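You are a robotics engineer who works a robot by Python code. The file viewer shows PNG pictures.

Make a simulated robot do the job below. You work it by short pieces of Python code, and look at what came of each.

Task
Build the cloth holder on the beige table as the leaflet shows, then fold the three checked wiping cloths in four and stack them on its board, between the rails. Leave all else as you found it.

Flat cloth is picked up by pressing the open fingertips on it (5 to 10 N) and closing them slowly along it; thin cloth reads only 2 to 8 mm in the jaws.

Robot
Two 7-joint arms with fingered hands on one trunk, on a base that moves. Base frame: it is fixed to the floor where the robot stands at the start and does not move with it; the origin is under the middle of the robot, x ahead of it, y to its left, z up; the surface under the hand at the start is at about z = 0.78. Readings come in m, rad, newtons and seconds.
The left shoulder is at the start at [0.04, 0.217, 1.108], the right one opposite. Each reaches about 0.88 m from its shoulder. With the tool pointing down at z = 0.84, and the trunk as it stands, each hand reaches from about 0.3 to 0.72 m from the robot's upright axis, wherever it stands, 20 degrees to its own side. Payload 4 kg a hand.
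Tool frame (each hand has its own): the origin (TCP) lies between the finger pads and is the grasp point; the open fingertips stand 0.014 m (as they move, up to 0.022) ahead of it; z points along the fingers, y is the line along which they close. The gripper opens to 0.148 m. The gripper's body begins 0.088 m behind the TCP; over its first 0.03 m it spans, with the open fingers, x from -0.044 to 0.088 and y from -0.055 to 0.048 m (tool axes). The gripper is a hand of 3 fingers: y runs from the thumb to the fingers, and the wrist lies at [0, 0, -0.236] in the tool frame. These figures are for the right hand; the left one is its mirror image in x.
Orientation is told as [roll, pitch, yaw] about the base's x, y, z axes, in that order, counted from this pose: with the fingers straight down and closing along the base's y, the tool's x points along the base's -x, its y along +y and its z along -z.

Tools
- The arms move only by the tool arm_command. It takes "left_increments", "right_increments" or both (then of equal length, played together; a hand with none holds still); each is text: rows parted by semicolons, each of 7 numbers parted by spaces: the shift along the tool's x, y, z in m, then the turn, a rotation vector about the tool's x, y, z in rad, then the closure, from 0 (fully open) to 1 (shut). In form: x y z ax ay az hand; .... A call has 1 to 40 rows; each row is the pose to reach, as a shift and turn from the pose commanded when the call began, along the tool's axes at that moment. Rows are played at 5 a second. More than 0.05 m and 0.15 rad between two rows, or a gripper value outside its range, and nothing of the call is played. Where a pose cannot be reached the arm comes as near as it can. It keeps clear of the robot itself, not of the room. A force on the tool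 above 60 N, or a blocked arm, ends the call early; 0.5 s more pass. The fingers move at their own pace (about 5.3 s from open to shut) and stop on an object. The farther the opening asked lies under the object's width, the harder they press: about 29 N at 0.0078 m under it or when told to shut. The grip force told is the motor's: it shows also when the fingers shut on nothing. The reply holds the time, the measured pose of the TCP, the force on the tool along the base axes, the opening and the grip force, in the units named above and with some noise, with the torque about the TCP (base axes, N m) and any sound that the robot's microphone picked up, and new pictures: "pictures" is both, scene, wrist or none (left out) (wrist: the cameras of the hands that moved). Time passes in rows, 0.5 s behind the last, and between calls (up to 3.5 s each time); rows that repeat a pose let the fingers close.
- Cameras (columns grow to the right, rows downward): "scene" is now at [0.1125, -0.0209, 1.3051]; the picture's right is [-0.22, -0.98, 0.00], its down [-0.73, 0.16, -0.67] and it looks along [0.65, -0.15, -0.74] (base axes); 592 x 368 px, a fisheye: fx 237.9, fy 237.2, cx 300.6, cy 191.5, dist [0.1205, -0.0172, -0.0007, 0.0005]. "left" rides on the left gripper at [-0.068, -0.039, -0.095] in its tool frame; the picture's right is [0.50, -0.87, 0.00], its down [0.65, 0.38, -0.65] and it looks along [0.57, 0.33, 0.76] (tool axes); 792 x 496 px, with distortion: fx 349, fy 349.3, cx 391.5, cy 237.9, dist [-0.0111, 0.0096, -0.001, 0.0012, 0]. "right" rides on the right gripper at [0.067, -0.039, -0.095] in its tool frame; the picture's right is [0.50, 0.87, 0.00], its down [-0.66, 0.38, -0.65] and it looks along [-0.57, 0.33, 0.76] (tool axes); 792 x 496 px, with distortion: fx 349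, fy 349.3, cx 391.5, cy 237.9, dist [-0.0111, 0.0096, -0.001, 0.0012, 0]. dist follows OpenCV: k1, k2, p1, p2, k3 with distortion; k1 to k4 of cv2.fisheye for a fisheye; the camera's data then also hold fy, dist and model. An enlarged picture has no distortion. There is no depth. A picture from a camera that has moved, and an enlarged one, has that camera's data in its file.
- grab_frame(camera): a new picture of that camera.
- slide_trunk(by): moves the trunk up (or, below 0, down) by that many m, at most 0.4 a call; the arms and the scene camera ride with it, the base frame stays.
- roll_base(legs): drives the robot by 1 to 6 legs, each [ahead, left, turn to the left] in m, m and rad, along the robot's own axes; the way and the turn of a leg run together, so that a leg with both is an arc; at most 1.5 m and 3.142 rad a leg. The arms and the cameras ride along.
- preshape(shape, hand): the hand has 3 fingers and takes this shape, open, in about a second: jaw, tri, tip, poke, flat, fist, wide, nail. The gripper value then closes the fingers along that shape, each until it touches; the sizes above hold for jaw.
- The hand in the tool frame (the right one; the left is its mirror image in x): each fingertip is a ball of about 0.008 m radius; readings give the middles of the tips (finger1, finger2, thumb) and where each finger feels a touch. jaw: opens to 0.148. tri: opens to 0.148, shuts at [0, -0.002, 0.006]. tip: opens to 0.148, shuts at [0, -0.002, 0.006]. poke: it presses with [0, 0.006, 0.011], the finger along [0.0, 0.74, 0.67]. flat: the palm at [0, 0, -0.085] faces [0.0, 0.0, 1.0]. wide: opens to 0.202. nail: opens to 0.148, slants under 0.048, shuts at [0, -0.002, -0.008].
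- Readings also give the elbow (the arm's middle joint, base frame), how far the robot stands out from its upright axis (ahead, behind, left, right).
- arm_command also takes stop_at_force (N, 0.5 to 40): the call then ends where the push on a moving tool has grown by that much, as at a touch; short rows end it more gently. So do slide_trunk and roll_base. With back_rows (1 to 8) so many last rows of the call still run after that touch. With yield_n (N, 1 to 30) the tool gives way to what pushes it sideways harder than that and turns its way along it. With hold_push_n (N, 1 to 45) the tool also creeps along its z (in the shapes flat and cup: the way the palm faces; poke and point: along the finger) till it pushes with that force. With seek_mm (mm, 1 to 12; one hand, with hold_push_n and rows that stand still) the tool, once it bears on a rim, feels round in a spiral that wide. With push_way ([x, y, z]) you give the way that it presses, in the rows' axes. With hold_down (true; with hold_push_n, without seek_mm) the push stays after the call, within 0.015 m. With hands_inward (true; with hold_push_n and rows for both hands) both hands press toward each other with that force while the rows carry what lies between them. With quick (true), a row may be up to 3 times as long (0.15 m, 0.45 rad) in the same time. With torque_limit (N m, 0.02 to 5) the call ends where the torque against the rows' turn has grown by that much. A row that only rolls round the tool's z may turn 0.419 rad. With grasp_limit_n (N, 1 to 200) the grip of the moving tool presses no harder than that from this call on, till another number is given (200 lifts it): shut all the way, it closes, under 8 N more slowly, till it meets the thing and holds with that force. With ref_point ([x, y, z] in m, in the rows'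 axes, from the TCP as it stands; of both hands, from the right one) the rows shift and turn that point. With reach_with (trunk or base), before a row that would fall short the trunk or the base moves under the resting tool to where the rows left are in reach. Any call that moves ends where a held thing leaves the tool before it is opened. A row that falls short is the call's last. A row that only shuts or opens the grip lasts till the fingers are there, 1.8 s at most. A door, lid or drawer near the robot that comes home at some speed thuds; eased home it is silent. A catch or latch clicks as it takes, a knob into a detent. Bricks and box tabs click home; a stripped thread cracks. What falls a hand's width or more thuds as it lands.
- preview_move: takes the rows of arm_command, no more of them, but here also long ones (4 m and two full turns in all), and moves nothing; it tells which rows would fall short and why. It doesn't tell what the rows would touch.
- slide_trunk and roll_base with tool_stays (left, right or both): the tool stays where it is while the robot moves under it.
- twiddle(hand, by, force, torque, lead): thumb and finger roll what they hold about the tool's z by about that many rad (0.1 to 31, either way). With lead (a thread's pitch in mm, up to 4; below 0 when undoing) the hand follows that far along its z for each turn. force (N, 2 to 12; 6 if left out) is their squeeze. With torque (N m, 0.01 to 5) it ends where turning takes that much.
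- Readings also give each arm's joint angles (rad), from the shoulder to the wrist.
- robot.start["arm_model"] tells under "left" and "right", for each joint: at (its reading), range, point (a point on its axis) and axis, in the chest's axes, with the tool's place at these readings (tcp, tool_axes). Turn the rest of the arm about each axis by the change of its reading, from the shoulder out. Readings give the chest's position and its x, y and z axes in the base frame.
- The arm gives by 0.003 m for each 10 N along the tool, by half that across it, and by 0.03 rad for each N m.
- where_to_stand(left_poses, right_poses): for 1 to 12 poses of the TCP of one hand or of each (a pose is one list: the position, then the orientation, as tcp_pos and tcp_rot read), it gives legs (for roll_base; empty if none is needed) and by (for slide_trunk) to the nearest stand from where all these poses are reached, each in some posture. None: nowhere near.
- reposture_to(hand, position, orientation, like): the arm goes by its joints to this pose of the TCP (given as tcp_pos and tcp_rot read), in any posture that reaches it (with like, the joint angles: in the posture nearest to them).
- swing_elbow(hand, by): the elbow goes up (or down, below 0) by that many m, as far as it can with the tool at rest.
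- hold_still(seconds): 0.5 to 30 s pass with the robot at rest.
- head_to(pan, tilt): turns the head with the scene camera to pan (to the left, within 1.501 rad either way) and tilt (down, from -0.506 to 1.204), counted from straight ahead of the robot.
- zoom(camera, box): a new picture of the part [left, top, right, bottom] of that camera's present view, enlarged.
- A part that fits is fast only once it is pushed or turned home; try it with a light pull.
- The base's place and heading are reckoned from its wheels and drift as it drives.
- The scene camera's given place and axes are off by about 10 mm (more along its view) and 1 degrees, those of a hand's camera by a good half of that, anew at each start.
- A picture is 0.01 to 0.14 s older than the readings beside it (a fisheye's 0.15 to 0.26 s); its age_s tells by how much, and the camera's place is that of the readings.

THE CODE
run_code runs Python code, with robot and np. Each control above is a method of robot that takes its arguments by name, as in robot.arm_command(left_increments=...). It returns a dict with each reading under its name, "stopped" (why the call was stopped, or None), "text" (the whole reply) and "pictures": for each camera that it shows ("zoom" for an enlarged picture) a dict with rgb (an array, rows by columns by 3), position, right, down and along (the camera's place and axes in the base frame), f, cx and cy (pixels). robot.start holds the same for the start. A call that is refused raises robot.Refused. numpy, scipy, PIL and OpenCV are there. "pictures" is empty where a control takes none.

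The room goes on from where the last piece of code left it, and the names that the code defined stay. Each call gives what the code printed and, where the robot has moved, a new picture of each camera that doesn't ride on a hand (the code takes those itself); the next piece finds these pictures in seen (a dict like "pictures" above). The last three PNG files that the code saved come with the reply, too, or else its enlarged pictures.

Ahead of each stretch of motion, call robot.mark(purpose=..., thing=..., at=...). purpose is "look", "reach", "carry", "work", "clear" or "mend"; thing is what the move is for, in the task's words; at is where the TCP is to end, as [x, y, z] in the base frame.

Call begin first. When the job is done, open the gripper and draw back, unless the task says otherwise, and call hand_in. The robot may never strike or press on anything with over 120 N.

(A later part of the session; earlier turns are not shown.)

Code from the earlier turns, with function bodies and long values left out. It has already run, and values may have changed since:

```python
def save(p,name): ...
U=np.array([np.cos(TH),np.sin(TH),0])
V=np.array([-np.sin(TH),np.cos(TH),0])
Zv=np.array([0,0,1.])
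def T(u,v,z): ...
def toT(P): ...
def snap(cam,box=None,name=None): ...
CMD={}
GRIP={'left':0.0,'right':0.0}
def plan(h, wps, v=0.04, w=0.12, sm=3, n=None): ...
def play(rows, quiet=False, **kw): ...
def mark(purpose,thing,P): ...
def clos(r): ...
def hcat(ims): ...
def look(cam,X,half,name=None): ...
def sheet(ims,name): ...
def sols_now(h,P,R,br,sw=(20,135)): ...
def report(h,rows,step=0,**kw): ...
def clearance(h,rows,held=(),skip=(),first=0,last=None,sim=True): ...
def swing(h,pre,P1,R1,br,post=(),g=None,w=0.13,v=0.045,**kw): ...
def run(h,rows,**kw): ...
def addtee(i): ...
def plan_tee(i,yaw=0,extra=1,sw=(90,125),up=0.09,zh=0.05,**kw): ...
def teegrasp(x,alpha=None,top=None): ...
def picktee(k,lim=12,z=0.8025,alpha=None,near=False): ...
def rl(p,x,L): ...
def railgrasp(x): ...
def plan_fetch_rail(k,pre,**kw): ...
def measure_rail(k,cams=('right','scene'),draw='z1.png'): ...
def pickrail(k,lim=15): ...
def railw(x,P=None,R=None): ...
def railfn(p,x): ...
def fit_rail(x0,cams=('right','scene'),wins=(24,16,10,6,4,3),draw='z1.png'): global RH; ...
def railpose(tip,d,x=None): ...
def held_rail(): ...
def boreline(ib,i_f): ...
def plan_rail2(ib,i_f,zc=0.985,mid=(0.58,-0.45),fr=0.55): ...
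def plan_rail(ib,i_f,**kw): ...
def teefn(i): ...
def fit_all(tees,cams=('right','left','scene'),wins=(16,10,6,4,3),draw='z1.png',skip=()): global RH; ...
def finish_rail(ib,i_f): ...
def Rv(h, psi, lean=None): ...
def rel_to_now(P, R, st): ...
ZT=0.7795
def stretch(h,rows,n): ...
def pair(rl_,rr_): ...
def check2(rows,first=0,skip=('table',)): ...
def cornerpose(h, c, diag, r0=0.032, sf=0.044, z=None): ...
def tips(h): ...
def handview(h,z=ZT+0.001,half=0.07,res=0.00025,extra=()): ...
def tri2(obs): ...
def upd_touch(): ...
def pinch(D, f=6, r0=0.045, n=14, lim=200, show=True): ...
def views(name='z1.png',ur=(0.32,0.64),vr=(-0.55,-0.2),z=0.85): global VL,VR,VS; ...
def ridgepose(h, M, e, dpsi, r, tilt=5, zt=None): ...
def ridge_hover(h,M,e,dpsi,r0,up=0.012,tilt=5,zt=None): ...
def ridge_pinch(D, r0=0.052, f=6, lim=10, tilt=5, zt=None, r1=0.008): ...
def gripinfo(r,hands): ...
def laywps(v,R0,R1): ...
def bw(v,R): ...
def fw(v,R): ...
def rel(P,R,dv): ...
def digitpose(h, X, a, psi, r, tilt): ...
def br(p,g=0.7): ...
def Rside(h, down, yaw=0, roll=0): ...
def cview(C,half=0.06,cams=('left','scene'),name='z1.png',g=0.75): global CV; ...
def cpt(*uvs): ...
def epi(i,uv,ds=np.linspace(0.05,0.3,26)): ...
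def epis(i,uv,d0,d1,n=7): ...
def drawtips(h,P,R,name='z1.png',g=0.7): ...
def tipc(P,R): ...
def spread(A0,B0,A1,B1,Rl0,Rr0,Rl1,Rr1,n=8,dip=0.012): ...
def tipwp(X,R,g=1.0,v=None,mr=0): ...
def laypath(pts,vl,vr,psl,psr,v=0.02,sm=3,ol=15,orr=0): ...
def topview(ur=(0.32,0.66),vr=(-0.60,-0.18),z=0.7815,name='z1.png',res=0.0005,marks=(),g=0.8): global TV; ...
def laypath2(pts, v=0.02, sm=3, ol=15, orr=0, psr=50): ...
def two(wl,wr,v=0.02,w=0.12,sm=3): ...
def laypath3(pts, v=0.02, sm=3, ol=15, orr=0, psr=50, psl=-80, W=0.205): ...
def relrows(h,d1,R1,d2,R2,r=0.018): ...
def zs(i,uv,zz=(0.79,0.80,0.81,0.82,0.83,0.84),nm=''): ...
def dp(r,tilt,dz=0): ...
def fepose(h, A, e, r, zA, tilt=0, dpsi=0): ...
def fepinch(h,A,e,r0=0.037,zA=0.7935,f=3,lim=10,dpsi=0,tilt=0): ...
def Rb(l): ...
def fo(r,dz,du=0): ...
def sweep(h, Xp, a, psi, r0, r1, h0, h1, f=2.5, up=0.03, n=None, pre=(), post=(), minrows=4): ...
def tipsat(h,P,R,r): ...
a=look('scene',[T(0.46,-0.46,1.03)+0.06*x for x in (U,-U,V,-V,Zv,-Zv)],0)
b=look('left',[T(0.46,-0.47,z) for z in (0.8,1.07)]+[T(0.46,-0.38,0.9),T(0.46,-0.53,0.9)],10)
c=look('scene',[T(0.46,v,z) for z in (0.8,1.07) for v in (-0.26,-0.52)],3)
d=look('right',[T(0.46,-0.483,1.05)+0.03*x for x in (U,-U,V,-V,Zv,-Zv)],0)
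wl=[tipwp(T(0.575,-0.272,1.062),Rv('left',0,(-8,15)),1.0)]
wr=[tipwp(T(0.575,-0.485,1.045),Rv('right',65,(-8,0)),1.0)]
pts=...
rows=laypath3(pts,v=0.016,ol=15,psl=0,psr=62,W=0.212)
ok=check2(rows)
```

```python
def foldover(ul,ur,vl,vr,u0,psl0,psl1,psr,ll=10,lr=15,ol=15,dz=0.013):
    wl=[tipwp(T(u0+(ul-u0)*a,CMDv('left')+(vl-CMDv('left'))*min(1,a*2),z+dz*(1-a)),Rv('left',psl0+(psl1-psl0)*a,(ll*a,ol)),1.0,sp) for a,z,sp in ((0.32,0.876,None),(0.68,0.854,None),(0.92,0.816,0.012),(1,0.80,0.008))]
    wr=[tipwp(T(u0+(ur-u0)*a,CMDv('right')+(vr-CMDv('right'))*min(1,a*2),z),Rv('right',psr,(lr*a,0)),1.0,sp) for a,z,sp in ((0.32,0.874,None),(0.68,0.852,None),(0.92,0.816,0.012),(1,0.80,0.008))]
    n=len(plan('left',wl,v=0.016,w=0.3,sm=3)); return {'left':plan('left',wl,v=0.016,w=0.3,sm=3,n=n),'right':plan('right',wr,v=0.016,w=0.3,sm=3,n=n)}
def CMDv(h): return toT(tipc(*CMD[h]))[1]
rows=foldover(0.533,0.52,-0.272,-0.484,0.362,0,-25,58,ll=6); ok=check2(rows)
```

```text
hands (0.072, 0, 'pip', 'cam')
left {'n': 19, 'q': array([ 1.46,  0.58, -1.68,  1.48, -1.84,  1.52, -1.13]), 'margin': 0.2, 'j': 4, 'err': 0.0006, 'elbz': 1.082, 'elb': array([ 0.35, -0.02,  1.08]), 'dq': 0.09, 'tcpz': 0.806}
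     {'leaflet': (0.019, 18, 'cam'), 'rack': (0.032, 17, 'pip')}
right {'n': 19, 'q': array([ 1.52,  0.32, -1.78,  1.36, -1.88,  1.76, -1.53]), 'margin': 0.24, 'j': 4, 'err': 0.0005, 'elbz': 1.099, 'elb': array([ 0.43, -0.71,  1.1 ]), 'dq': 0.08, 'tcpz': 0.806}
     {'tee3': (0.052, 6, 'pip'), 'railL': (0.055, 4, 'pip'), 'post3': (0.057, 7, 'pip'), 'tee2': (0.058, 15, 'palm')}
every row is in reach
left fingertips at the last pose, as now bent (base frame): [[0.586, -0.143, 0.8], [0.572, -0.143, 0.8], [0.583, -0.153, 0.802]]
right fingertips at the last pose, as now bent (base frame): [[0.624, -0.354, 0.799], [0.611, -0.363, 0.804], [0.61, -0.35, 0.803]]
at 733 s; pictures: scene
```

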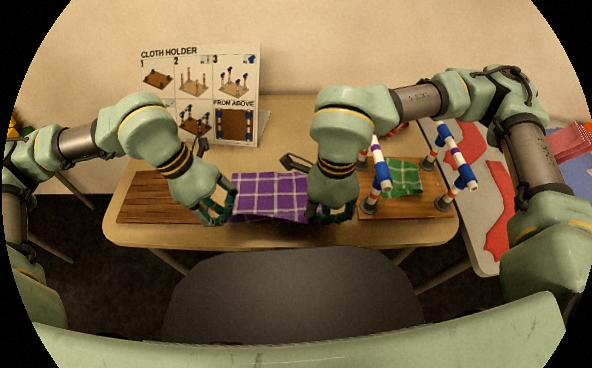

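```python
rows=foldover(0.533,0.52,-0.272,-0.484,0.362,0,-35,58,ll=4); ok=check2(rows)
if ok:
    mark('work','purple wiping cloth: first fold',rows['right'][-1][0])
    r=play(rows); gripinfo(r,['left','right'])
    topview(); pL=snap('left'); pR=snap('right'); save(hcat([pL['rgb'],pR['rgb']]),'z2.png')
```

```text
hands (0.068, 17, 'cam', 'cam')
left {'n': 19, 'q': array([ 1.46,  0.59, -1.69,  1.53, -1.85,  1.47, -1.26]), 'margin': 0.2, 'j': 4, 'err': 0.0007, 'elbz': 1.084, 'elb': array([ 0.35, -0.02,  1.08]), 'dq': 0.1, 'tcpz': 0.806}
     {'rack': (0.029, 18, 'pip'), 'leaflet': (0.031, 18, 'cam')}
right {'n': 19, 'q': array([ 1.52,  0.32, -1.78,  1.36, -1.88,  1.76, -1.53]), 'margin': 0.24, 'j': 4, 'err': 0.0005, 'elbz': 1.099, 'elb': array([ 0.43, -0.71,  1.1 ]), 'dq': 0.08, 'tcpz': 0.806}
     {'tee3': (0.052, 6, 'pip'), 'railL': (0.055, 4, 'pip'), 'post3': (0.057, 7, 'pip'), 'tee2': (0.058, 15, 'palm')}
every row is in reach
left fingertips at the last pose, as now bent (base frame): [[0.586, -0.144, 0.8], [0.573, -0.142, 0.799], [0.582, -0.154, 0.802]]
right fingertips at the last pose, as now bent (base frame): [[0.624, -0.354, 0.799], [0.611, -0.363, 0.804], [0.61, -0.35, 0.803]]
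  off by left 0.0036 0.003
left t=737.6 uvz [ 0.5334 -0.272   0.8025] F [ 0.  -0.3  0.6] w 0.0106 gf 10.0 q [ 1.46  0.59 -1.68  1.53 -1.86  1.48 -1.26] stopped: None
right t=737.6 uvz [ 0.521  -0.4849  0.8049] F [-0.5 -0.7 -0.1] w 0.0106 gf 10.5 q [ 1.53  0.32 -1.79  1.37 -1.87  1.75 -1.52] stopped: None
left [[-0.0059, 0.0017, 0.0022], [0.0063, 0.0049, 0.0029], [-0.0003, -0.0077, 0.0026]] gaps f1-f2 0.0126 f1-th 0.0109 f2-th 0.0142 None
right [[0.0077, 0.0041, 0.0034], [-0.0083, 0.0015, 0.0029], [0.0006, -0.0082, 0.0029]] gaps f1-f2 0.0162 f1-th 0.0142 f2-th 0.0132 None
at 738 s; pictures: scene, z1.png, z2.png
```

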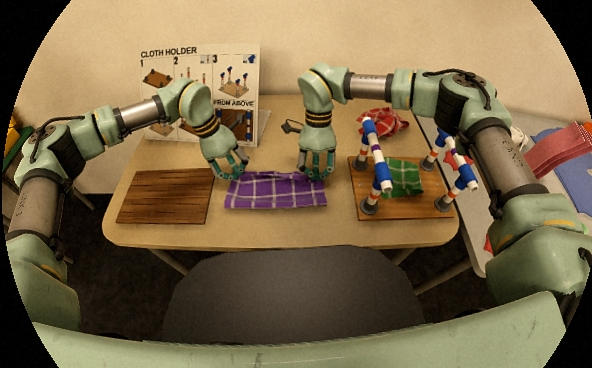

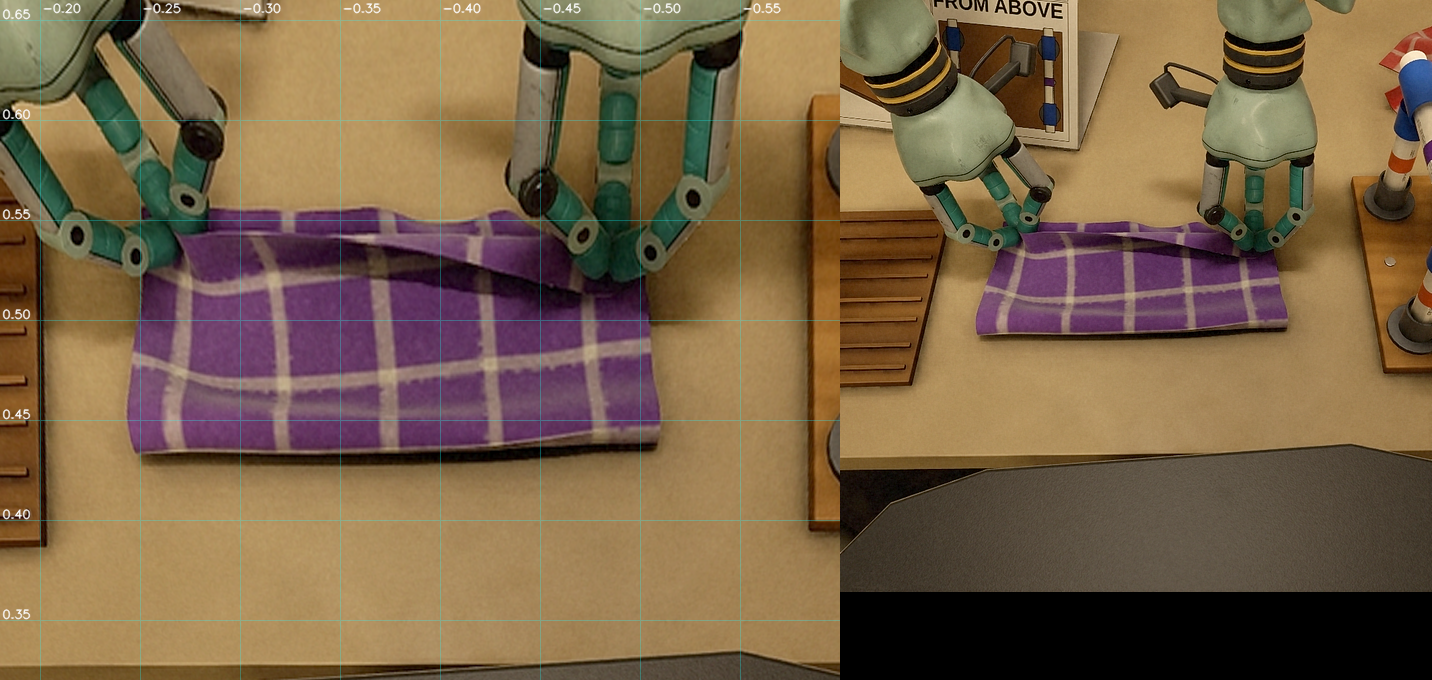

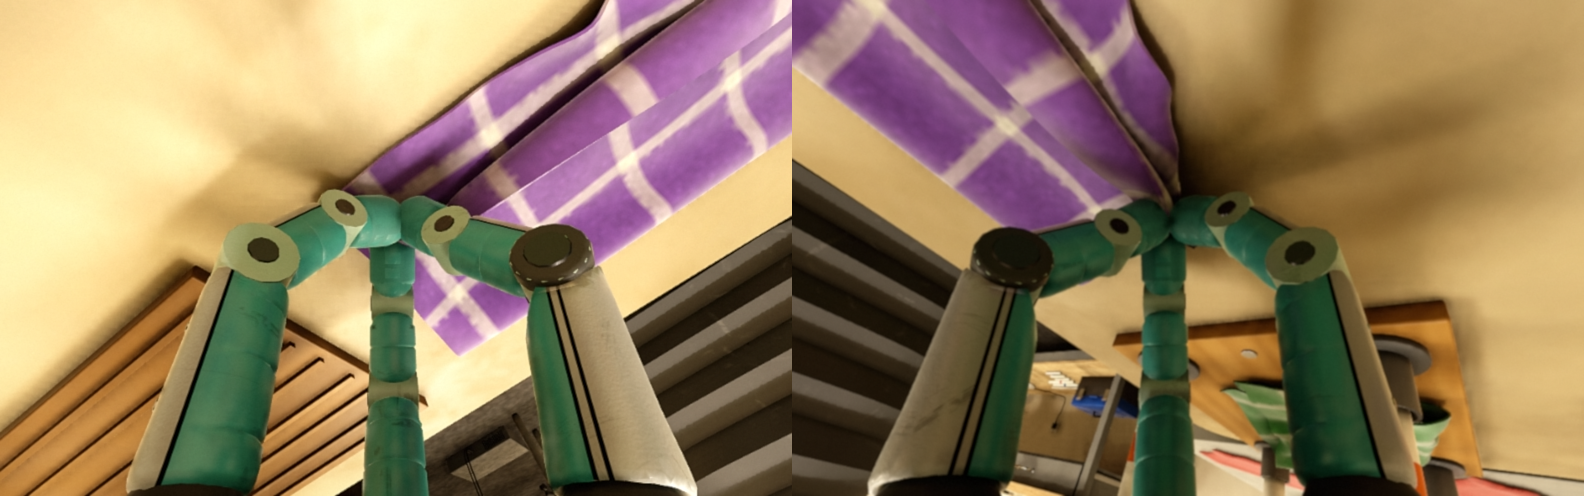

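```python
Pl,Rl=CMD['left']; Pr,Rr=CMD['right']; GRIP['left']=clos(0.013); GRIP['right']=clos(0.014)
rl_=plan('left',[(Pl+0.002*Zv,Rl,clos(0.018),0.02,3),(Pl+0.016*U+0.003*Zv,Rv('left',-35,(-4,15)),clos(0.018),0.004),(Pl+0.01*U+0.055*Zv,Rv('left',-35,(-6,12)),clos(0.022),0.02)],sm=2)
rr_=plan('right',[(Pr-0.004*U+0.001*Zv,Rv('right',58,(6,0)),clos(0.026),0.02,4),(Pr+0.052*U-0.004*Zv,Rv('right',58,(-3,0)),clos(0.024),0.008),(Pr+0.055*U+0.06*Zv,Rv('right',55,(-3,0)),clos(0.024),0.02)],sm=2)
rows=pair(rl_,rr_); ok=check2(rows)
if ok:
    mark('clear','purple wiping cloth',rows['right'][-1][0])
    r=play(rows); topview()
```

```text
hands (0.065, 16, 'cam', 'cam')
left {'n': 17, 'q': array([ 1.57,  0.64, -1.67,  1.71, -1.99,  1.47, -1.08]), 'margin': 0.8, 'j': 4, 'err': 0.0005, 'elbz': 1.083, 'elb': array([ 0.34, -0.  ,  1.12]), 'dq': 0.03, 'tcpz': 0.806}
     {'rack': (0.028, 10, 'pip'), 'leaflet': (0.031, 3, 'cam')}
right {'n': 17, 'q': array([ 1.65,  0.36, -1.77,  1.5 , -2.04,  1.67, -1.31]), 'margin': 0.72, 'j': 2, 'err': 0.0006, 'elbz': 1.102, 'elb': array([ 0.43, -0.73,  1.15]), 'dq': 0.05, 'tcpz': 0.802}
     {'tee2': (0.053, 16, 'pip'), 'post2': (0.059, 12, 'pip'), 'railL': (0.059, 16, 'pip')}
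every row is in reach
left fingertips at the last pose, as now bent (base frame): [[0.596, -0.141, 0.856], [0.583, -0.14, 0.853], [0.592, -0.151, 0.856]]
right fingertips at the last pose, as now bent (base frame): [[0.679, -0.342, 0.862], [0.665, -0.35, 0.862], [0.665, -0.337, 0.862]]
  off by left 0.003 0.004
left t=741.8 uvz [ 0.5435 -0.2717  0.858 ] F [ 0.2  0.1 -0.8] w 0.0271 gf 0.0 q [ 1.57  0.64 -1.68  1.71 -1.98  1.46 -1.08] stopped: None
right t=741.8 uvz [ 0.5757 -0.4847  0.8652] F [-0.6 -0.8  0.5] w 0.0333 gf 0.2 q [ 1.65  0.36 -1.76  1.5  -2.05  1.67 -1.31] stopped: None
at 742 s; pictures: scene, z1.png
```

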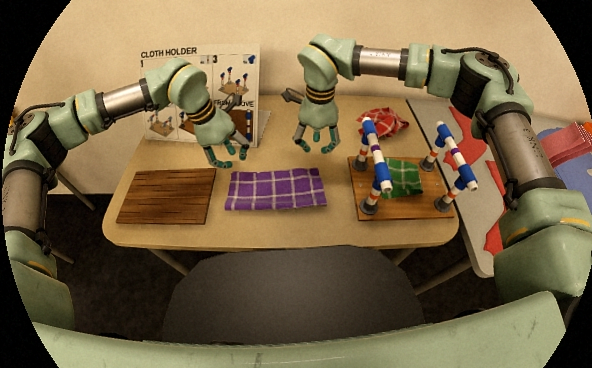

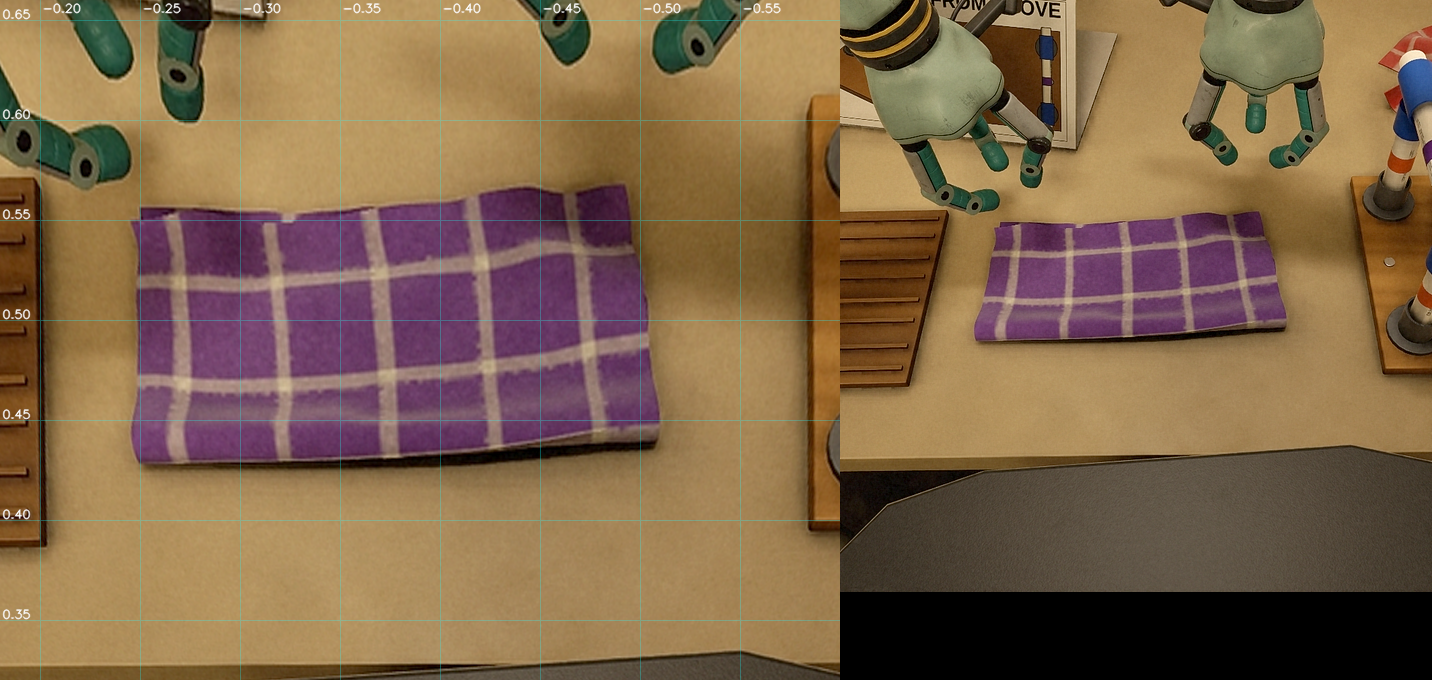

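```python
M2=(0.494,-0.488); r0=0.045; e2=96
Ph,Rh=ridge_hover('left',M2,e2,-120,r0,up=0.016,tilt=7)
Pl,Rl=CMD['left']; Pr,Rr=CMD['right']
rl_=plan('left',[(T(0.51,-0.36,0.86),Rv('left',-30,(0,10)),clos(0.033)),(T(0.495,-0.48,0.84),Rv('left',-24,(0,8)),clos(r0)),(Ph,Rh,clos(r0),0.012)],v=0.024,w=0.13,sm=3)
rr_=plan('right',[(T(0.55,-0.50,0.985),Rv('right',35,(0,0)),clos(0.022)),(T(0.50,-0.71,1.04),Rv('right',-10,(0,0)),clos(0.02))],v=0.028,sm=3)
rl_=[(Pl,Rl,GRIP['left'])]*4+rl_
n=max(len(rl_),len(rr_)); rows={'left':rl_+[rl_[-1]]*(n-len(rl_)),'right':rr_+[rr_[-1]]*(n-len(rr_))}
ok=check2(rows)
Pe,Re=ridgepose('left',M2,e2+30,-120,0.012,7); Ps,Rs=ridgepose('left',M2,e2,-120,r0,7); print(clearance('left',rl_+[(Ps,Rs,clos(r0)),(Pe,Re,1.0)],first=len(rl_)))
```

```text
hands (0.065, 0, 'cam', 'cam')
left {'n': 20, 'q': array([ 1.49,  0.02, -1.7 ,  1.47, -2.09,  1.56, -0.54]), 'margin': 0.42, 'j': 2, 'err': 0.0008, 'elbz': 1.09, 'elb': array([ 0.41, -0.22,  1.09]), 'dq': 0.06, 'tcpz': 0.817}
     {'board': (0.03, 19, 'tip'), 'tee2': (0.035, 19, 'cam'), 'railL': (0.042, 19, 'cam'), 'post2': (0.043, 19, 'cam'), 'leaflet': (0.055, 3, 'cam'), 'tee3': (0.057, 19, 'palm'), 'rack': (0.058, 0, 'dip')}
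right {'n': 20, 'q': array([ 2.03,  0.93, -1.72,  1.79, -2.  ,  2.14, -0.69]), 'margin': 0.72, 'j': 4, 'err': 0.0013, 'elbz': 1.146, 'elb': array([ 0.31, -0.91,  1.23]), 'dq': 0.07, 'tcpz': 0.867}
     {'tee2': (0.053, 1, 'pip'), 'railL': (0.058, 1, 'pip')}
every row is in reach
left fingertips at the last pose, as now bent (base frame): [[0.612, -0.371, 0.806], [0.576, -0.383, 0.806], [0.604, -0.408, 0.81]]
right fingertips at the last pose, as now bent (base frame): [[0.659, -0.601, 1.034], [0.622, -0.582, 1.034], [0.658, -0.559, 1.034]]
{'other': (-0.025, 20, 'wrist'), 'table': (0.003, 20, 'tip'), 'board': (0.023, 20, 'tip'), 'tee2': (0.036, 20, 'cam'), 'post2': (0.039, 20, 'cam'), 'railL': (0.043, 20, 'cam'), 'tee3': (0.058, 20, 'palm')}
at 742 s; pictures: scene
```

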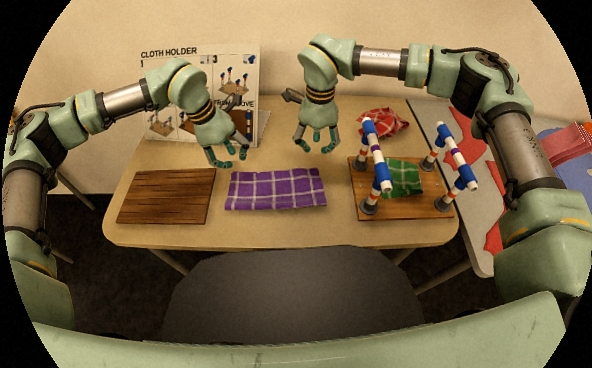

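```python
mark('reach','purple wiping cloth: right end of the strip',Ph)
r=play(rows)
save(handview('left',z=0.785,half=0.085),'z1.png')
```

```text
off by left 0.0032 0.005
left t=746.8 uvz [ 0.4958 -0.5106  0.8137] F [0.4 0.6 0.1] w 0.0729 gf 0.1 q [ 1.5   0.03 -1.71  1.47 -2.07  1.55 -0.54] stopped: None
right t=746.8 uvz [ 0.5003 -0.711   1.0396] F [-0.5 -0.9  0.4] w 0.0251 gf 0.1 q [ 2.03  0.93 -1.72  1.79 -2.    2.14 -0.68] stopped: None
at 747 s; pictures: scene, z1.png
```

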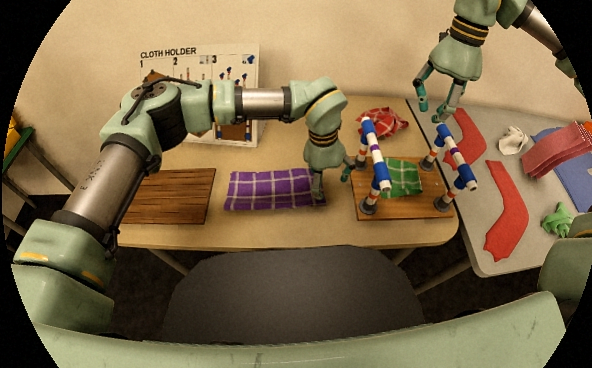

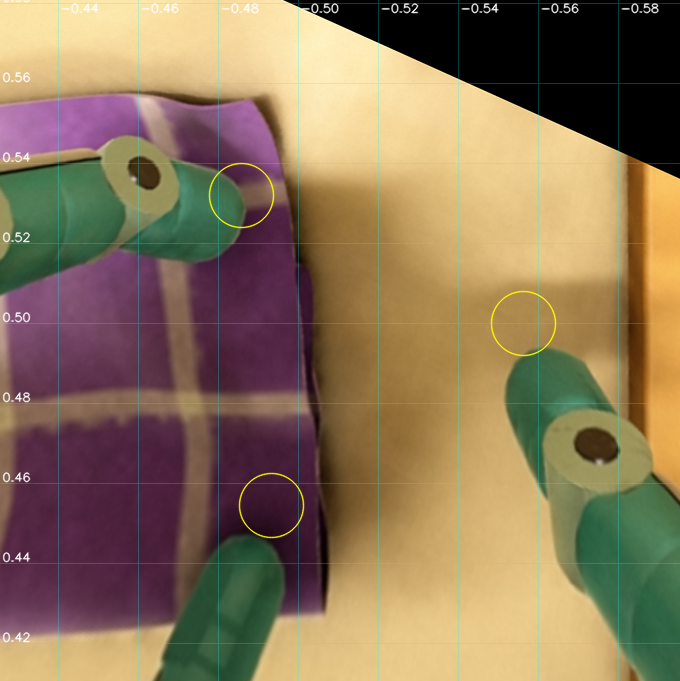

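```python
M2=(0.49,-0.487)
r=ridge_pinch({'left':(M2,e2,-120,30)},r0=r0,tilt=7,zt=ZT+0.0145)
cview(T(0.49,-0.47,0.80),half=0.08,cams=('left','scene'),g=0.7); topview(name='z2.png'); print([np.round(t,3) for t in tips('left')])
```

```text
{'left': array([0. , 0.4, 0.9])}
left t=752.9 uvz [ 0.4927 -0.4929  0.7959] F [ 0.4 -0.1  6.4] w 0.0073 gf 10.1 q [ 1.44  0.07 -1.69  1.56 -2.23  1.58  0.04] stopped: None
left [[-0.0091, 0.006, 0.0051], [0.0113, 0.0046, 0.0051], [-0.0003, -0.0104, 0.0058]] gaps f1-f2 0.0204 f1-th 0.0186 f2-th 0.0190 None
[792, 592]
[array([ 0.497, -0.483,  0.79 ]), array([ 0.481, -0.496,  0.79 ]), array([ 0.499, -0.502,  0.791])]
at 753 s; pictures: scene, z1.png, z2.png
```

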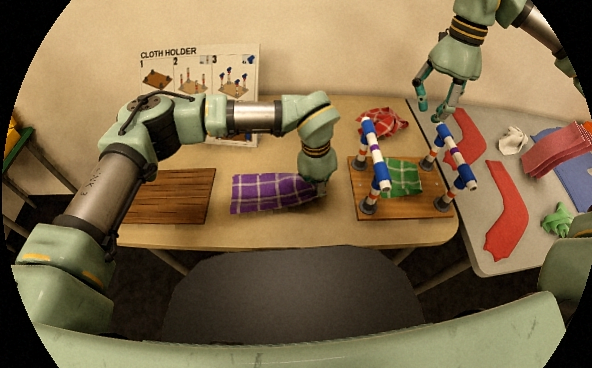

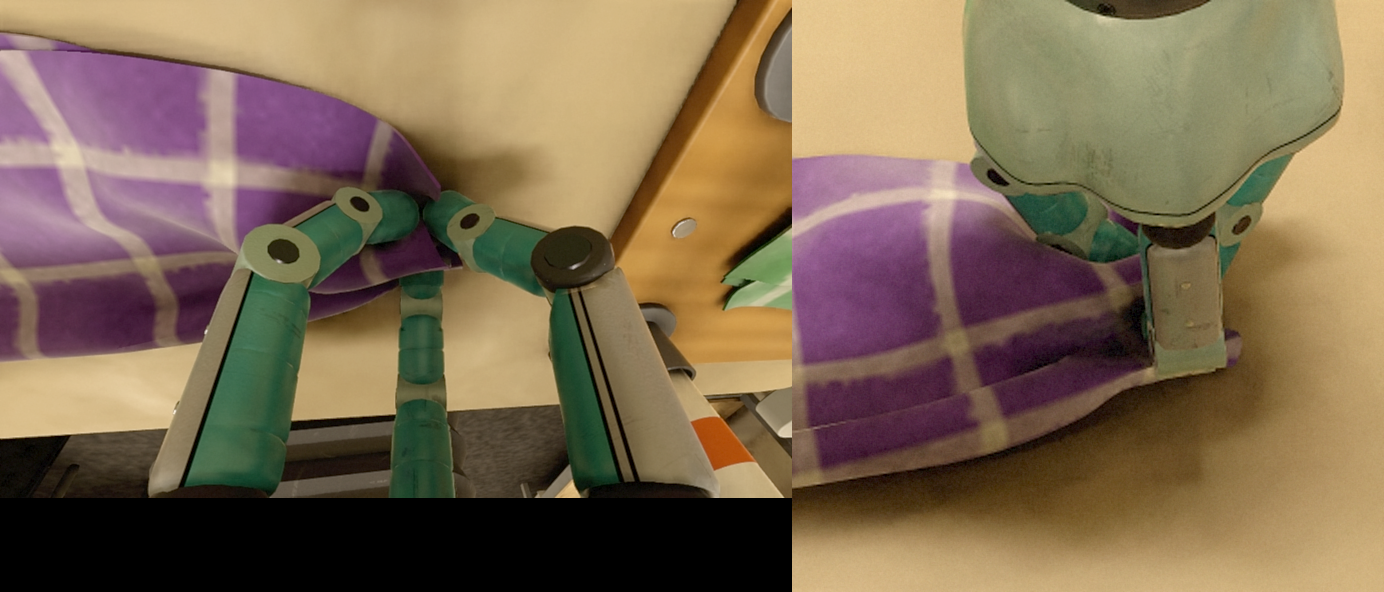

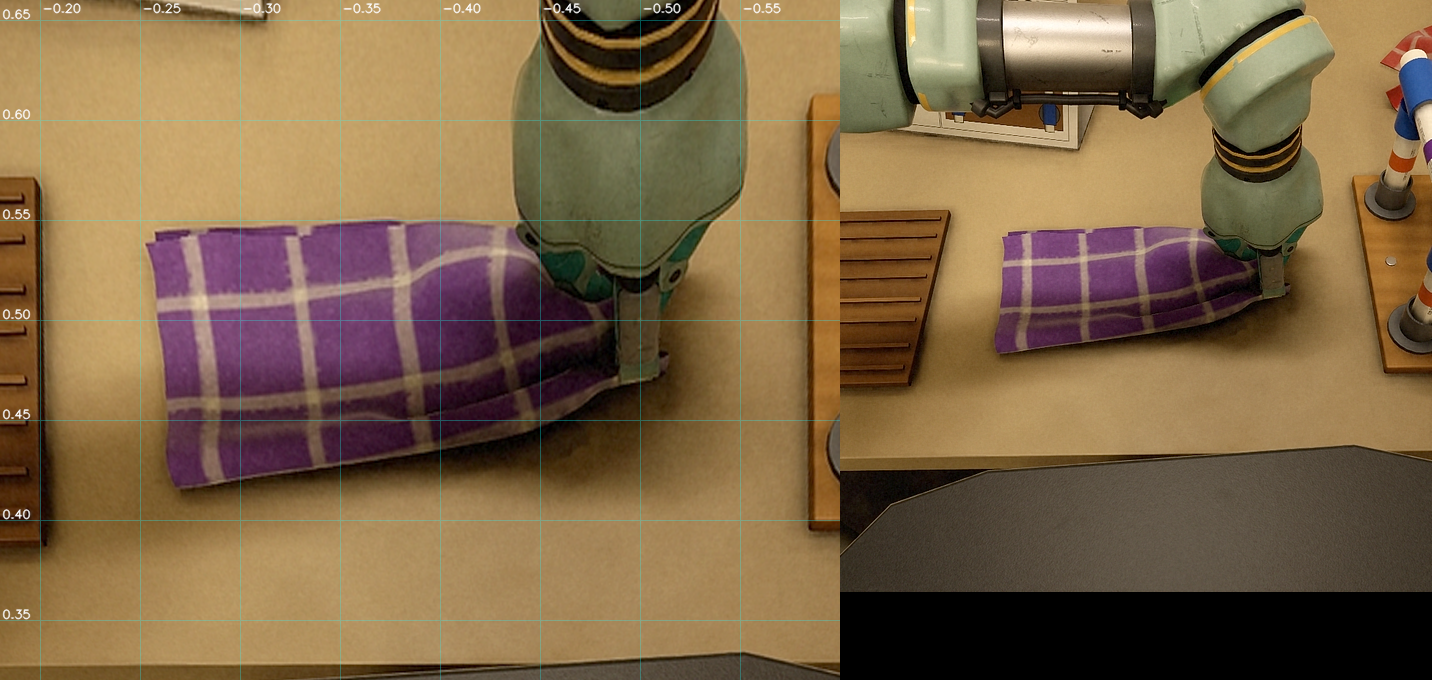

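```python
wl=[tipwp(T(u,v,z),Rv('left',ps,(0,l)),1.0) for u,v,z,l,ps in ((0.492,-0.487,0.825,12,5),(0.49,-0.457,0.865,27,3),(0.487,-0.40,0.882,45,0),(0.484,-0.352,0.864,61,0),(0.482,-0.314,0.84,74,0))]
rl_=plan('left',wl,v=0.011,w=0.07,sm=3); print(report('left',rl_),clearance('left',rl_))
mark('work','purple wiping cloth: second fold',rl_[-1][0])
r=run('left',rl_); gripinfo(r,['left']); topview()
pL=snap('left'); save(pL,'z2.png')
```

```text
{'n': 26, 'q': array([ 0.74,  0.79, -0.93,  1.56, -1.19,  1.25, -1.27]), 'margin': 0.48, 'j': 2, 'err': 0.0007, 'elbz': 0.933, 'elb': array([0.23, 0.03, 0.93]), 'dq': 0.1, 'tcpz': 0.797} {'table': (0.001, 0, 'tip'), 'rack': (0.009, 25, 'palm')}
  off by left 0.0033 0.007
left t=758.4 uvz [ 0.4822 -0.3065  0.8389] F [ 3.  -2.   2.1] w 0.0073 gf 10.3 q [ 0.74  0.79 -0.94  1.55 -1.19  1.25 -1.27] stopped: None
elbow [0.226 0.036 0.933]
left [[-0.0091, 0.006, 0.0051], [0.0113, 0.0046, 0.0051], [-0.0003, -0.0104, 0.0058]] gaps f1-f2 0.0204 f1-th 0.0186 f2-th 0.0190 None
at 758 s; pictures: scene, z1.png, z2.png
```

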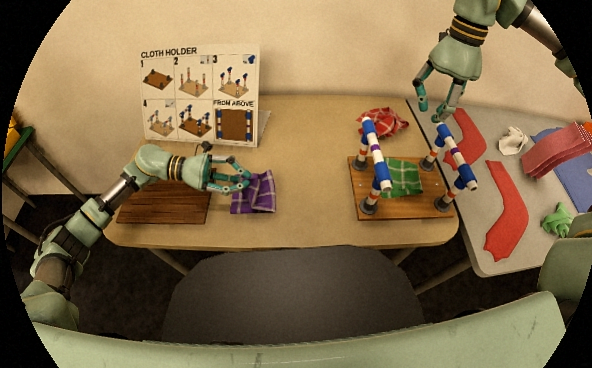

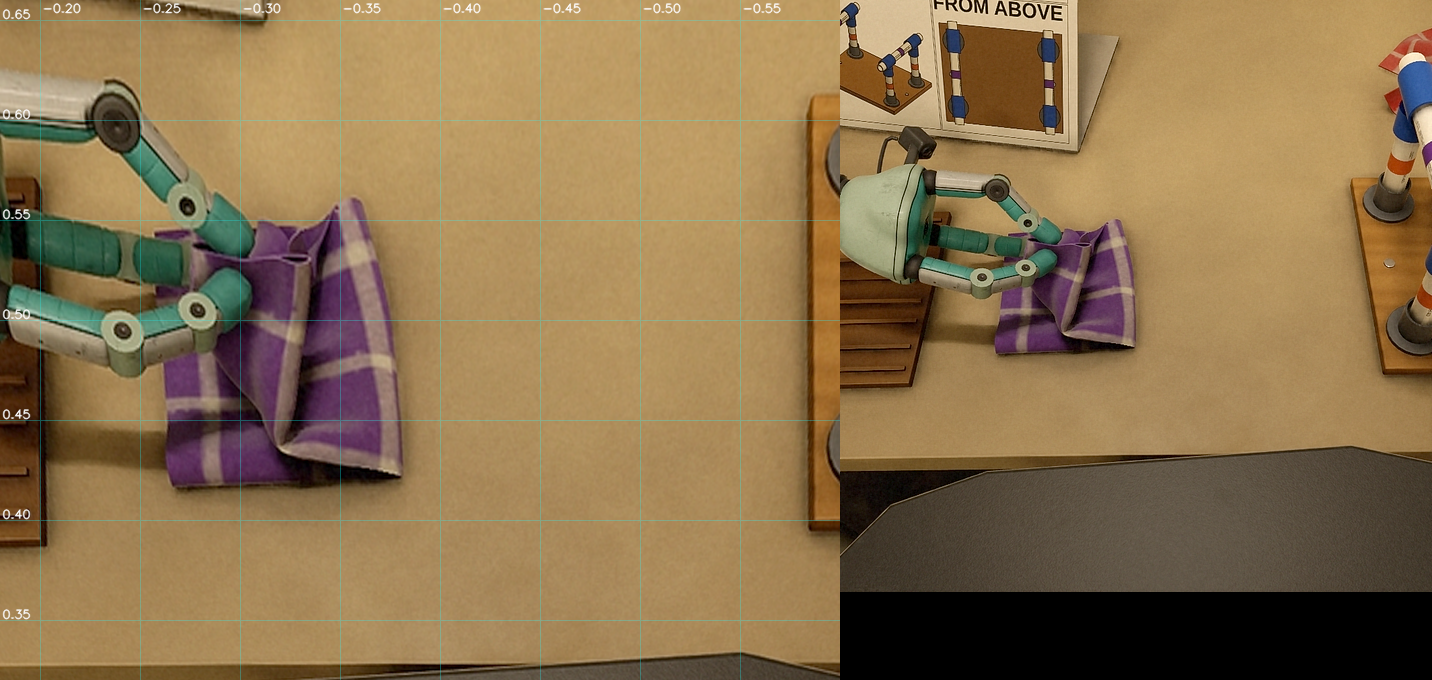

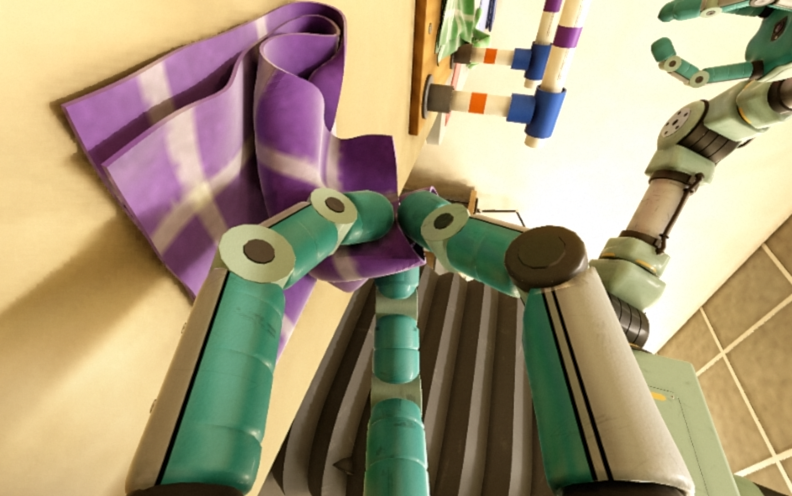

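```python
Pl,Rl=CMD['left']
rl_=plan('left',[(Pl+0.016*V+0.001*Zv,Rl,1.0,0.008),(Pl+0.018*V+0.001*Zv,Rl,clos(0.015),0.02,0.5),(Pl+0.024*V+0.002*Zv,Rl,clos(0.022),0.02,2),(Pl+0.05*V+0.014*Zv,Rl,clos(0.026),0.01),(Pl+0.10*V+0.09*Zv,Rv('left',0,(0,62)),clos(0.024),0.022)],sm=2)
print(report('left',rl_),clearance('left',rl_))
mark('clear','purple wiping cloth',rl_[-1][0])
r=run('left',rl_); topview(name='z2.png',ur=(0.38,0.60),vr=(-0.43,-0.20),z=0.793,res=0.0003)
cview(T(0.48,-0.31,0.80),half=0.075,cams=('left','scene'),g=0.65)
```

```text
{'n': 14, 'q': array([ 1.  ,  1.01, -0.96,  1.6 , -1.29,  1.5 , -1.17]), 'margin': 0.91, 'j': 4, 'err': 0.0008, 'elbz': 0.933, 'elb': array([0.21, 0.09, 1.02]), 'dq': 0.06, 'tcpz': 0.842} {'rack': (-0.004, 7, 'pip'), 'table': (0.017, 3, 'pip')}
left t=762.2 uvz [ 0.4825 -0.2066  0.9295] F [ 2.5 -1.9  1. ] w 0.031 gf 0.1 q [ 0.99  1.01 -0.96  1.61 -1.29  1.49 -1.16] stopped: None
elbow [0.213 0.089 1.019]
[792, 592]
at 762 s; pictures: scene, z2.png, z1.png
```

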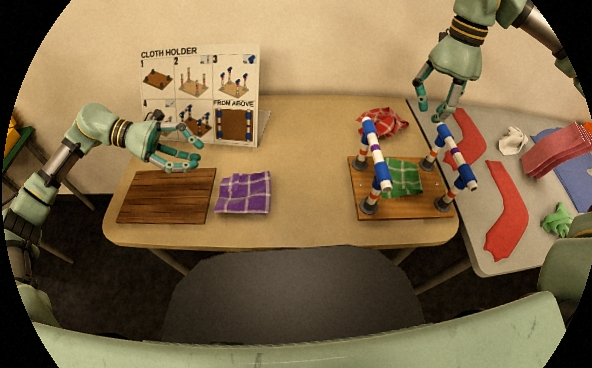

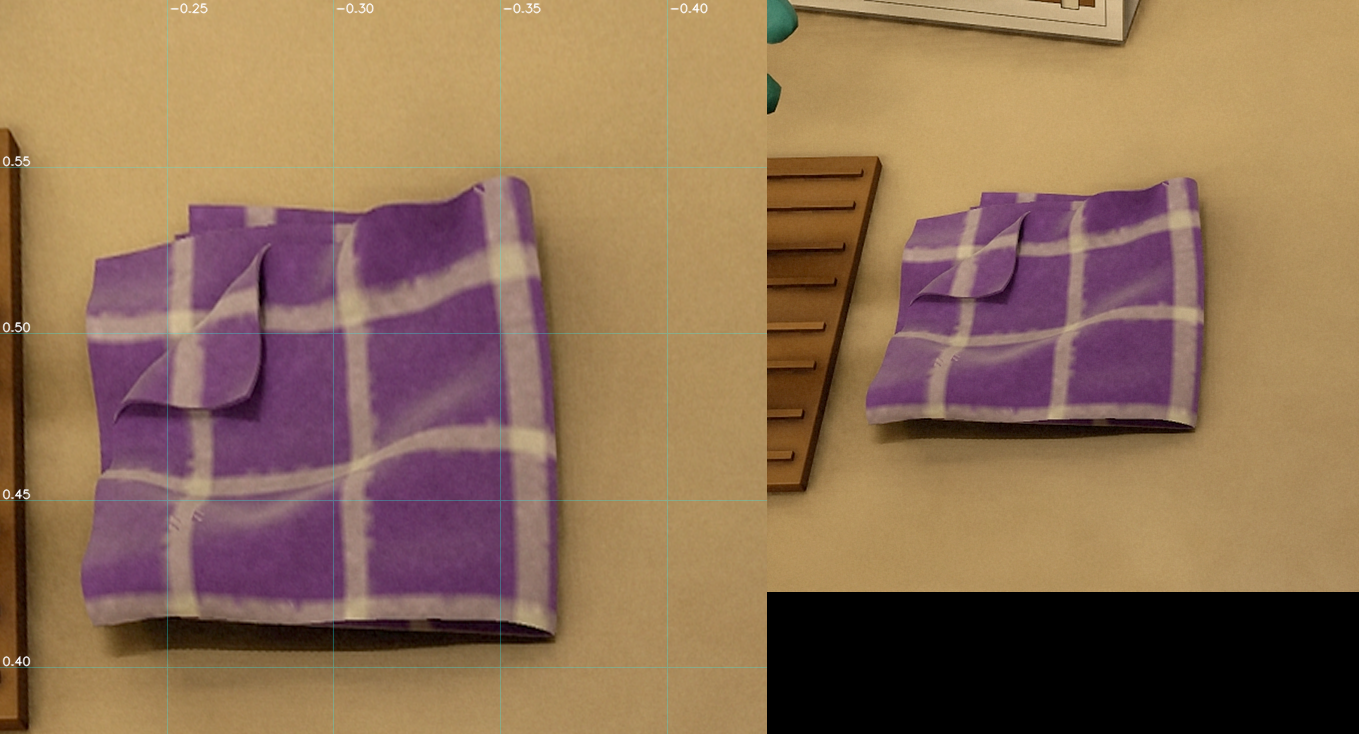

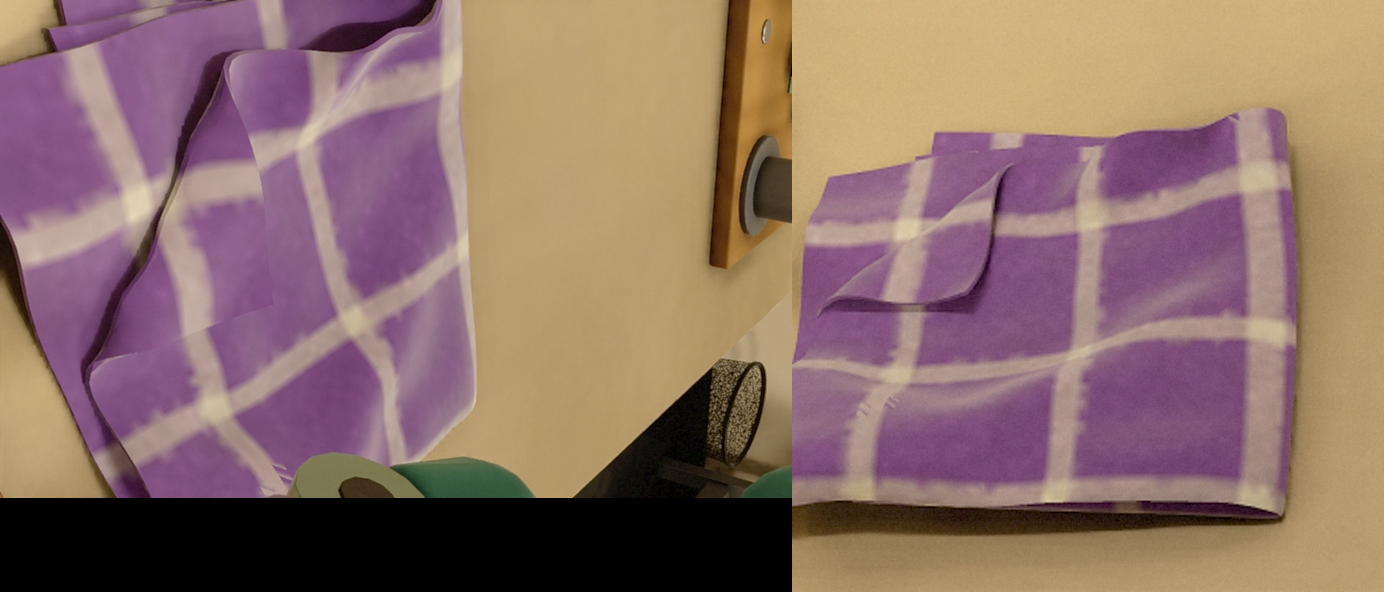

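```python
Xp=T(0.44,-0.326,0.7945)
pre=[(T(0.485,-0.52,1.0),Rv('right',-50),clos(0.024),0.03),(T(0.47,-0.35,0.88),Rv('right',-92),clos(0.028),0.03)]
A_,B_=sweep('right',Xp,200,-100,0.028,0.073,0.004,0.003,pre=pre,up=0.025)
print(report('right',A_+B_),clearance('right',A_+B_)); print(tipsat('right',*B_[0][:2],0.028),tipsat('right',*B_[-1][:2],0.073))
```

```text
{'n': 42, 'q': array([ 1.34, -0.08, -1.49,  1.27, -2.47,  1.93,  1.46]), 'margin': 0.29, 'j': 5, 'err': 0.0014, 'elbz': 1.031, 'elb': array([ 0.42, -0.57,  1.04]), 'dq': 0.19, 'tcpz': 0.802} {'table': (0.005, 23, 'tip'), 'rack': (0.015, 41, 'dip'), 'tee3': (0.023, 24, 'arm0.0'), 'other': (0.026, 41, 'palm'), 'railL': (0.027, 22, 'arm0.0'), 'post3': (0.047, 24, 'arm0.0')}
[array([ 0.44 , -0.326,  0.795]), array([ 0.471, -0.289,  0.798]), array([ 0.488, -0.334,  0.798])] [array([ 0.44 , -0.326,  0.795]), array([ 0.521, -0.229,  0.797]), array([ 0.564, -0.348,  0.798])]
at 762 s; pictures: none, as the robot has not moved
```

```python
def tl_(r_,r0,r1,h0,h1): return np.degrees(np.arcsin((h0+(h1-h0)*(r_-r0)/(r1-r0))/(1.5*r_)))
Ph,Rh=digitpose('right',Xp+0.03*Zv,200,-100,0.028,tl_(0.028,0.028,0.073,0.004,0.003))
Q,E,s,M=sols_now('right',Ph,Rh,1,sw=(60,135)); print([(int(a),round(float(e[2]),2),round(float(m),2)) for a,e,m in zip(s,E,M)])
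rr_=swing('right',[],Ph,Rh,1,[(B_[0][0],B_[0][1],clos(0.028),0.008)],clos(0.028),sw=(88,110),elb=1.09,wq=0.3)
print(report('right',rr_+B_),clearance('right',rr_+B_)); report('right',rr_,step=4)
```

```text
[(66, 1.01, 0.04), (72, 1.03, 0.18), (78, 1.05, 0.32), (84, 1.07, 0.42), (90, 1.09, 0.42), (96, 1.11, 0.41), (102, 1.13, 0.4), (108, 1.15, 0.38), (114, 1.17, 0.36), (119, 1.19, 0.33), (126, 1.21, 0.3), (132, 1.22, 0.26)]
jplan cost 9.5 end err 0.0068 0.009 clear 0.028 sig 0.108 [ 1.47  0.03 -1.62  1.61 -2.33  1.8   1.79]
{'n': 23, 'q': array([ 1.42,  0.01, -1.65,  1.58, -2.36,  1.77,  1.8 ]), 'margin': 0.41, 'j': 2, 'err': 0.0018, 'elbz': 1.067, 'elb': array([ 0.43, -0.6 ,  1.07]), 'dq': 0.19, 'tcpz': 0.803}
{'n': 42, 'q': array([ 1.43, -0.08, -1.64,  1.27, -2.25,  1.76,  1.57]), 'margin': 0.33, 'j': 2, 'err': 0.0018, 'elbz': 1.067, 'elb': array([ 0.43, -0.57,  1.07]), 'dq': 0.19, 'tcpz': 0.802} {'table': (0.005, 23, 'tip'), 'rack': (0.015, 41, 'dip'), 'other': (0.026, 41, 'palm'), 'railL': (0.055, 8, 'tip'), 'tee3': (0.056, 8, 'tip')}
0 [ 2.02  0.93 -1.71  1.79 -2.    2.14 -0.68] tcp [ 0.5   -0.709  1.04 ] el [ 0.31 -0.91  1.23]
4 [ 1.83  0.86 -1.54  1.72 -1.82  2.06 -0.22] tcp [ 0.494 -0.64   1.02 ] el [ 0.34 -0.89  1.19]
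8 [ 1.69  0.73 -1.43  1.67 -1.74  1.99  0.38] tcp [ 0.489 -0.567  1.002] el [ 0.37 -0.85  1.16]
12 [ 1.62  0.49 -1.46  1.65 -1.87  1.94  1.07] tcp [ 0.49  -0.481  0.952] el [ 0.42 -0.77  1.14]
16 [ 1.5   0.09 -1.59  1.61 -2.25  1.83  1.7 ] tcp [ 0.474 -0.345  0.85 ] el [ 0.44 -0.63  1.1 ]
20 [ 1.43  0.01 -1.64  1.58 -2.36  1.78  1.8 ] tcp [ 0.466 -0.317  0.808] el [ 0.43 -0.6   1.07]
22 [ 1.42  0.01 -1.65  1.58 -2.36  1.77  1.8 ] tcp [ 0.466 -0.317  0.803] el [ 0.43 -0.6   1.07]
at 762 s; pictures: none, as the robot has not moved
```

```python
rl_=plan('left',[(T(0.46,-0.125,0.965),Rv('left',0,(0,66)),clos(0.02))],v=0.012,sm=3)
rows={'left':rl_+[rl_[-1]]*(len(rr_)-len(rl_)),'right':rr_}
if check2(rows):
    mark('work','purple wiping cloth: smooth its top corner out',B_[-1][0])
    r=play(rows); r=play({'right':B_},hold_push_n=2.5); print([np.round(t,3) for t in tips('right')])
    cview(T(0.48,-0.29,0.80),half=0.085,cams=('left','scene'),g=0.65)
```

```text
hands (0.128, 18, 'tip', 'palm')
left {'n': 23, 'q': array([ 1.  ,  1.14, -0.92,  1.48, -1.21,  1.73, -1.42]), 'margin': 0.9, 'j': 4, 'err': 0.0004, 'elbz': 1.019, 'elb': array([0.18, 0.11, 1.04]), 'dq': 0.03, 'tcpz': 0.932}
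     {}
right {'n': 23, 'q': array([ 1.42,  0.01, -1.65,  1.58, -2.36,  1.77,  1.8 ]), 'margin': 0.41, 'j': 2, 'err': 0.0018, 'elbz': 1.067, 'elb': array([ 0.43, -0.6 ,  1.07]), 'dq': 0.19, 'tcpz': 0.803}
     {'railL': (0.055, 8, 'tip'), 'tee3': (0.056, 8, 'tip'), 'rack': (0.058, 22, 'pip')}
every row is in reach
left fingertips at the last pose, as now bent (base frame): [[0.488, -0.013, 0.941], [0.454, -0.03, 0.96], [0.491, -0.03, 0.979]]
right fingertips at the last pose, as now bent (base frame): [[0.508, -0.216, 0.795], [0.524, -0.185, 0.798], [0.542, -0.214, 0.798]]
left t=768.1 uvz [ 0.4607 -0.1241  0.9628] F [ 2.7 -2.4  1.1] w 0.0238 gf 0.0 q [ 1.    1.14 -0.92  1.48 -1.21  1.73 -1.41] stopped: None
right t=768.1 uvz [ 0.465  -0.3174  0.8029] F [-0.9 -0.8  0.8] w 0.0383 gf 0.0 q [ 1.41  0.02 -1.64  1.59 -2.38  1.79  1.8 ] stopped: None
right t=772.6 uvz [ 0.5076 -0.3015  0.7987] F [-0.9 -1.2  1.9] w 0.1317 gf 0.0 q [ 1.42 -0.06 -1.63  1.28 -2.27  1.76  1.57] stopped: None
[array([ 0.438, -0.328,  0.791]), array([ 0.521, -0.229,  0.794]), array([ 0.563, -0.349,  0.794])]
[792, 592]
at 773 s; pictures: scene, z1.png
```

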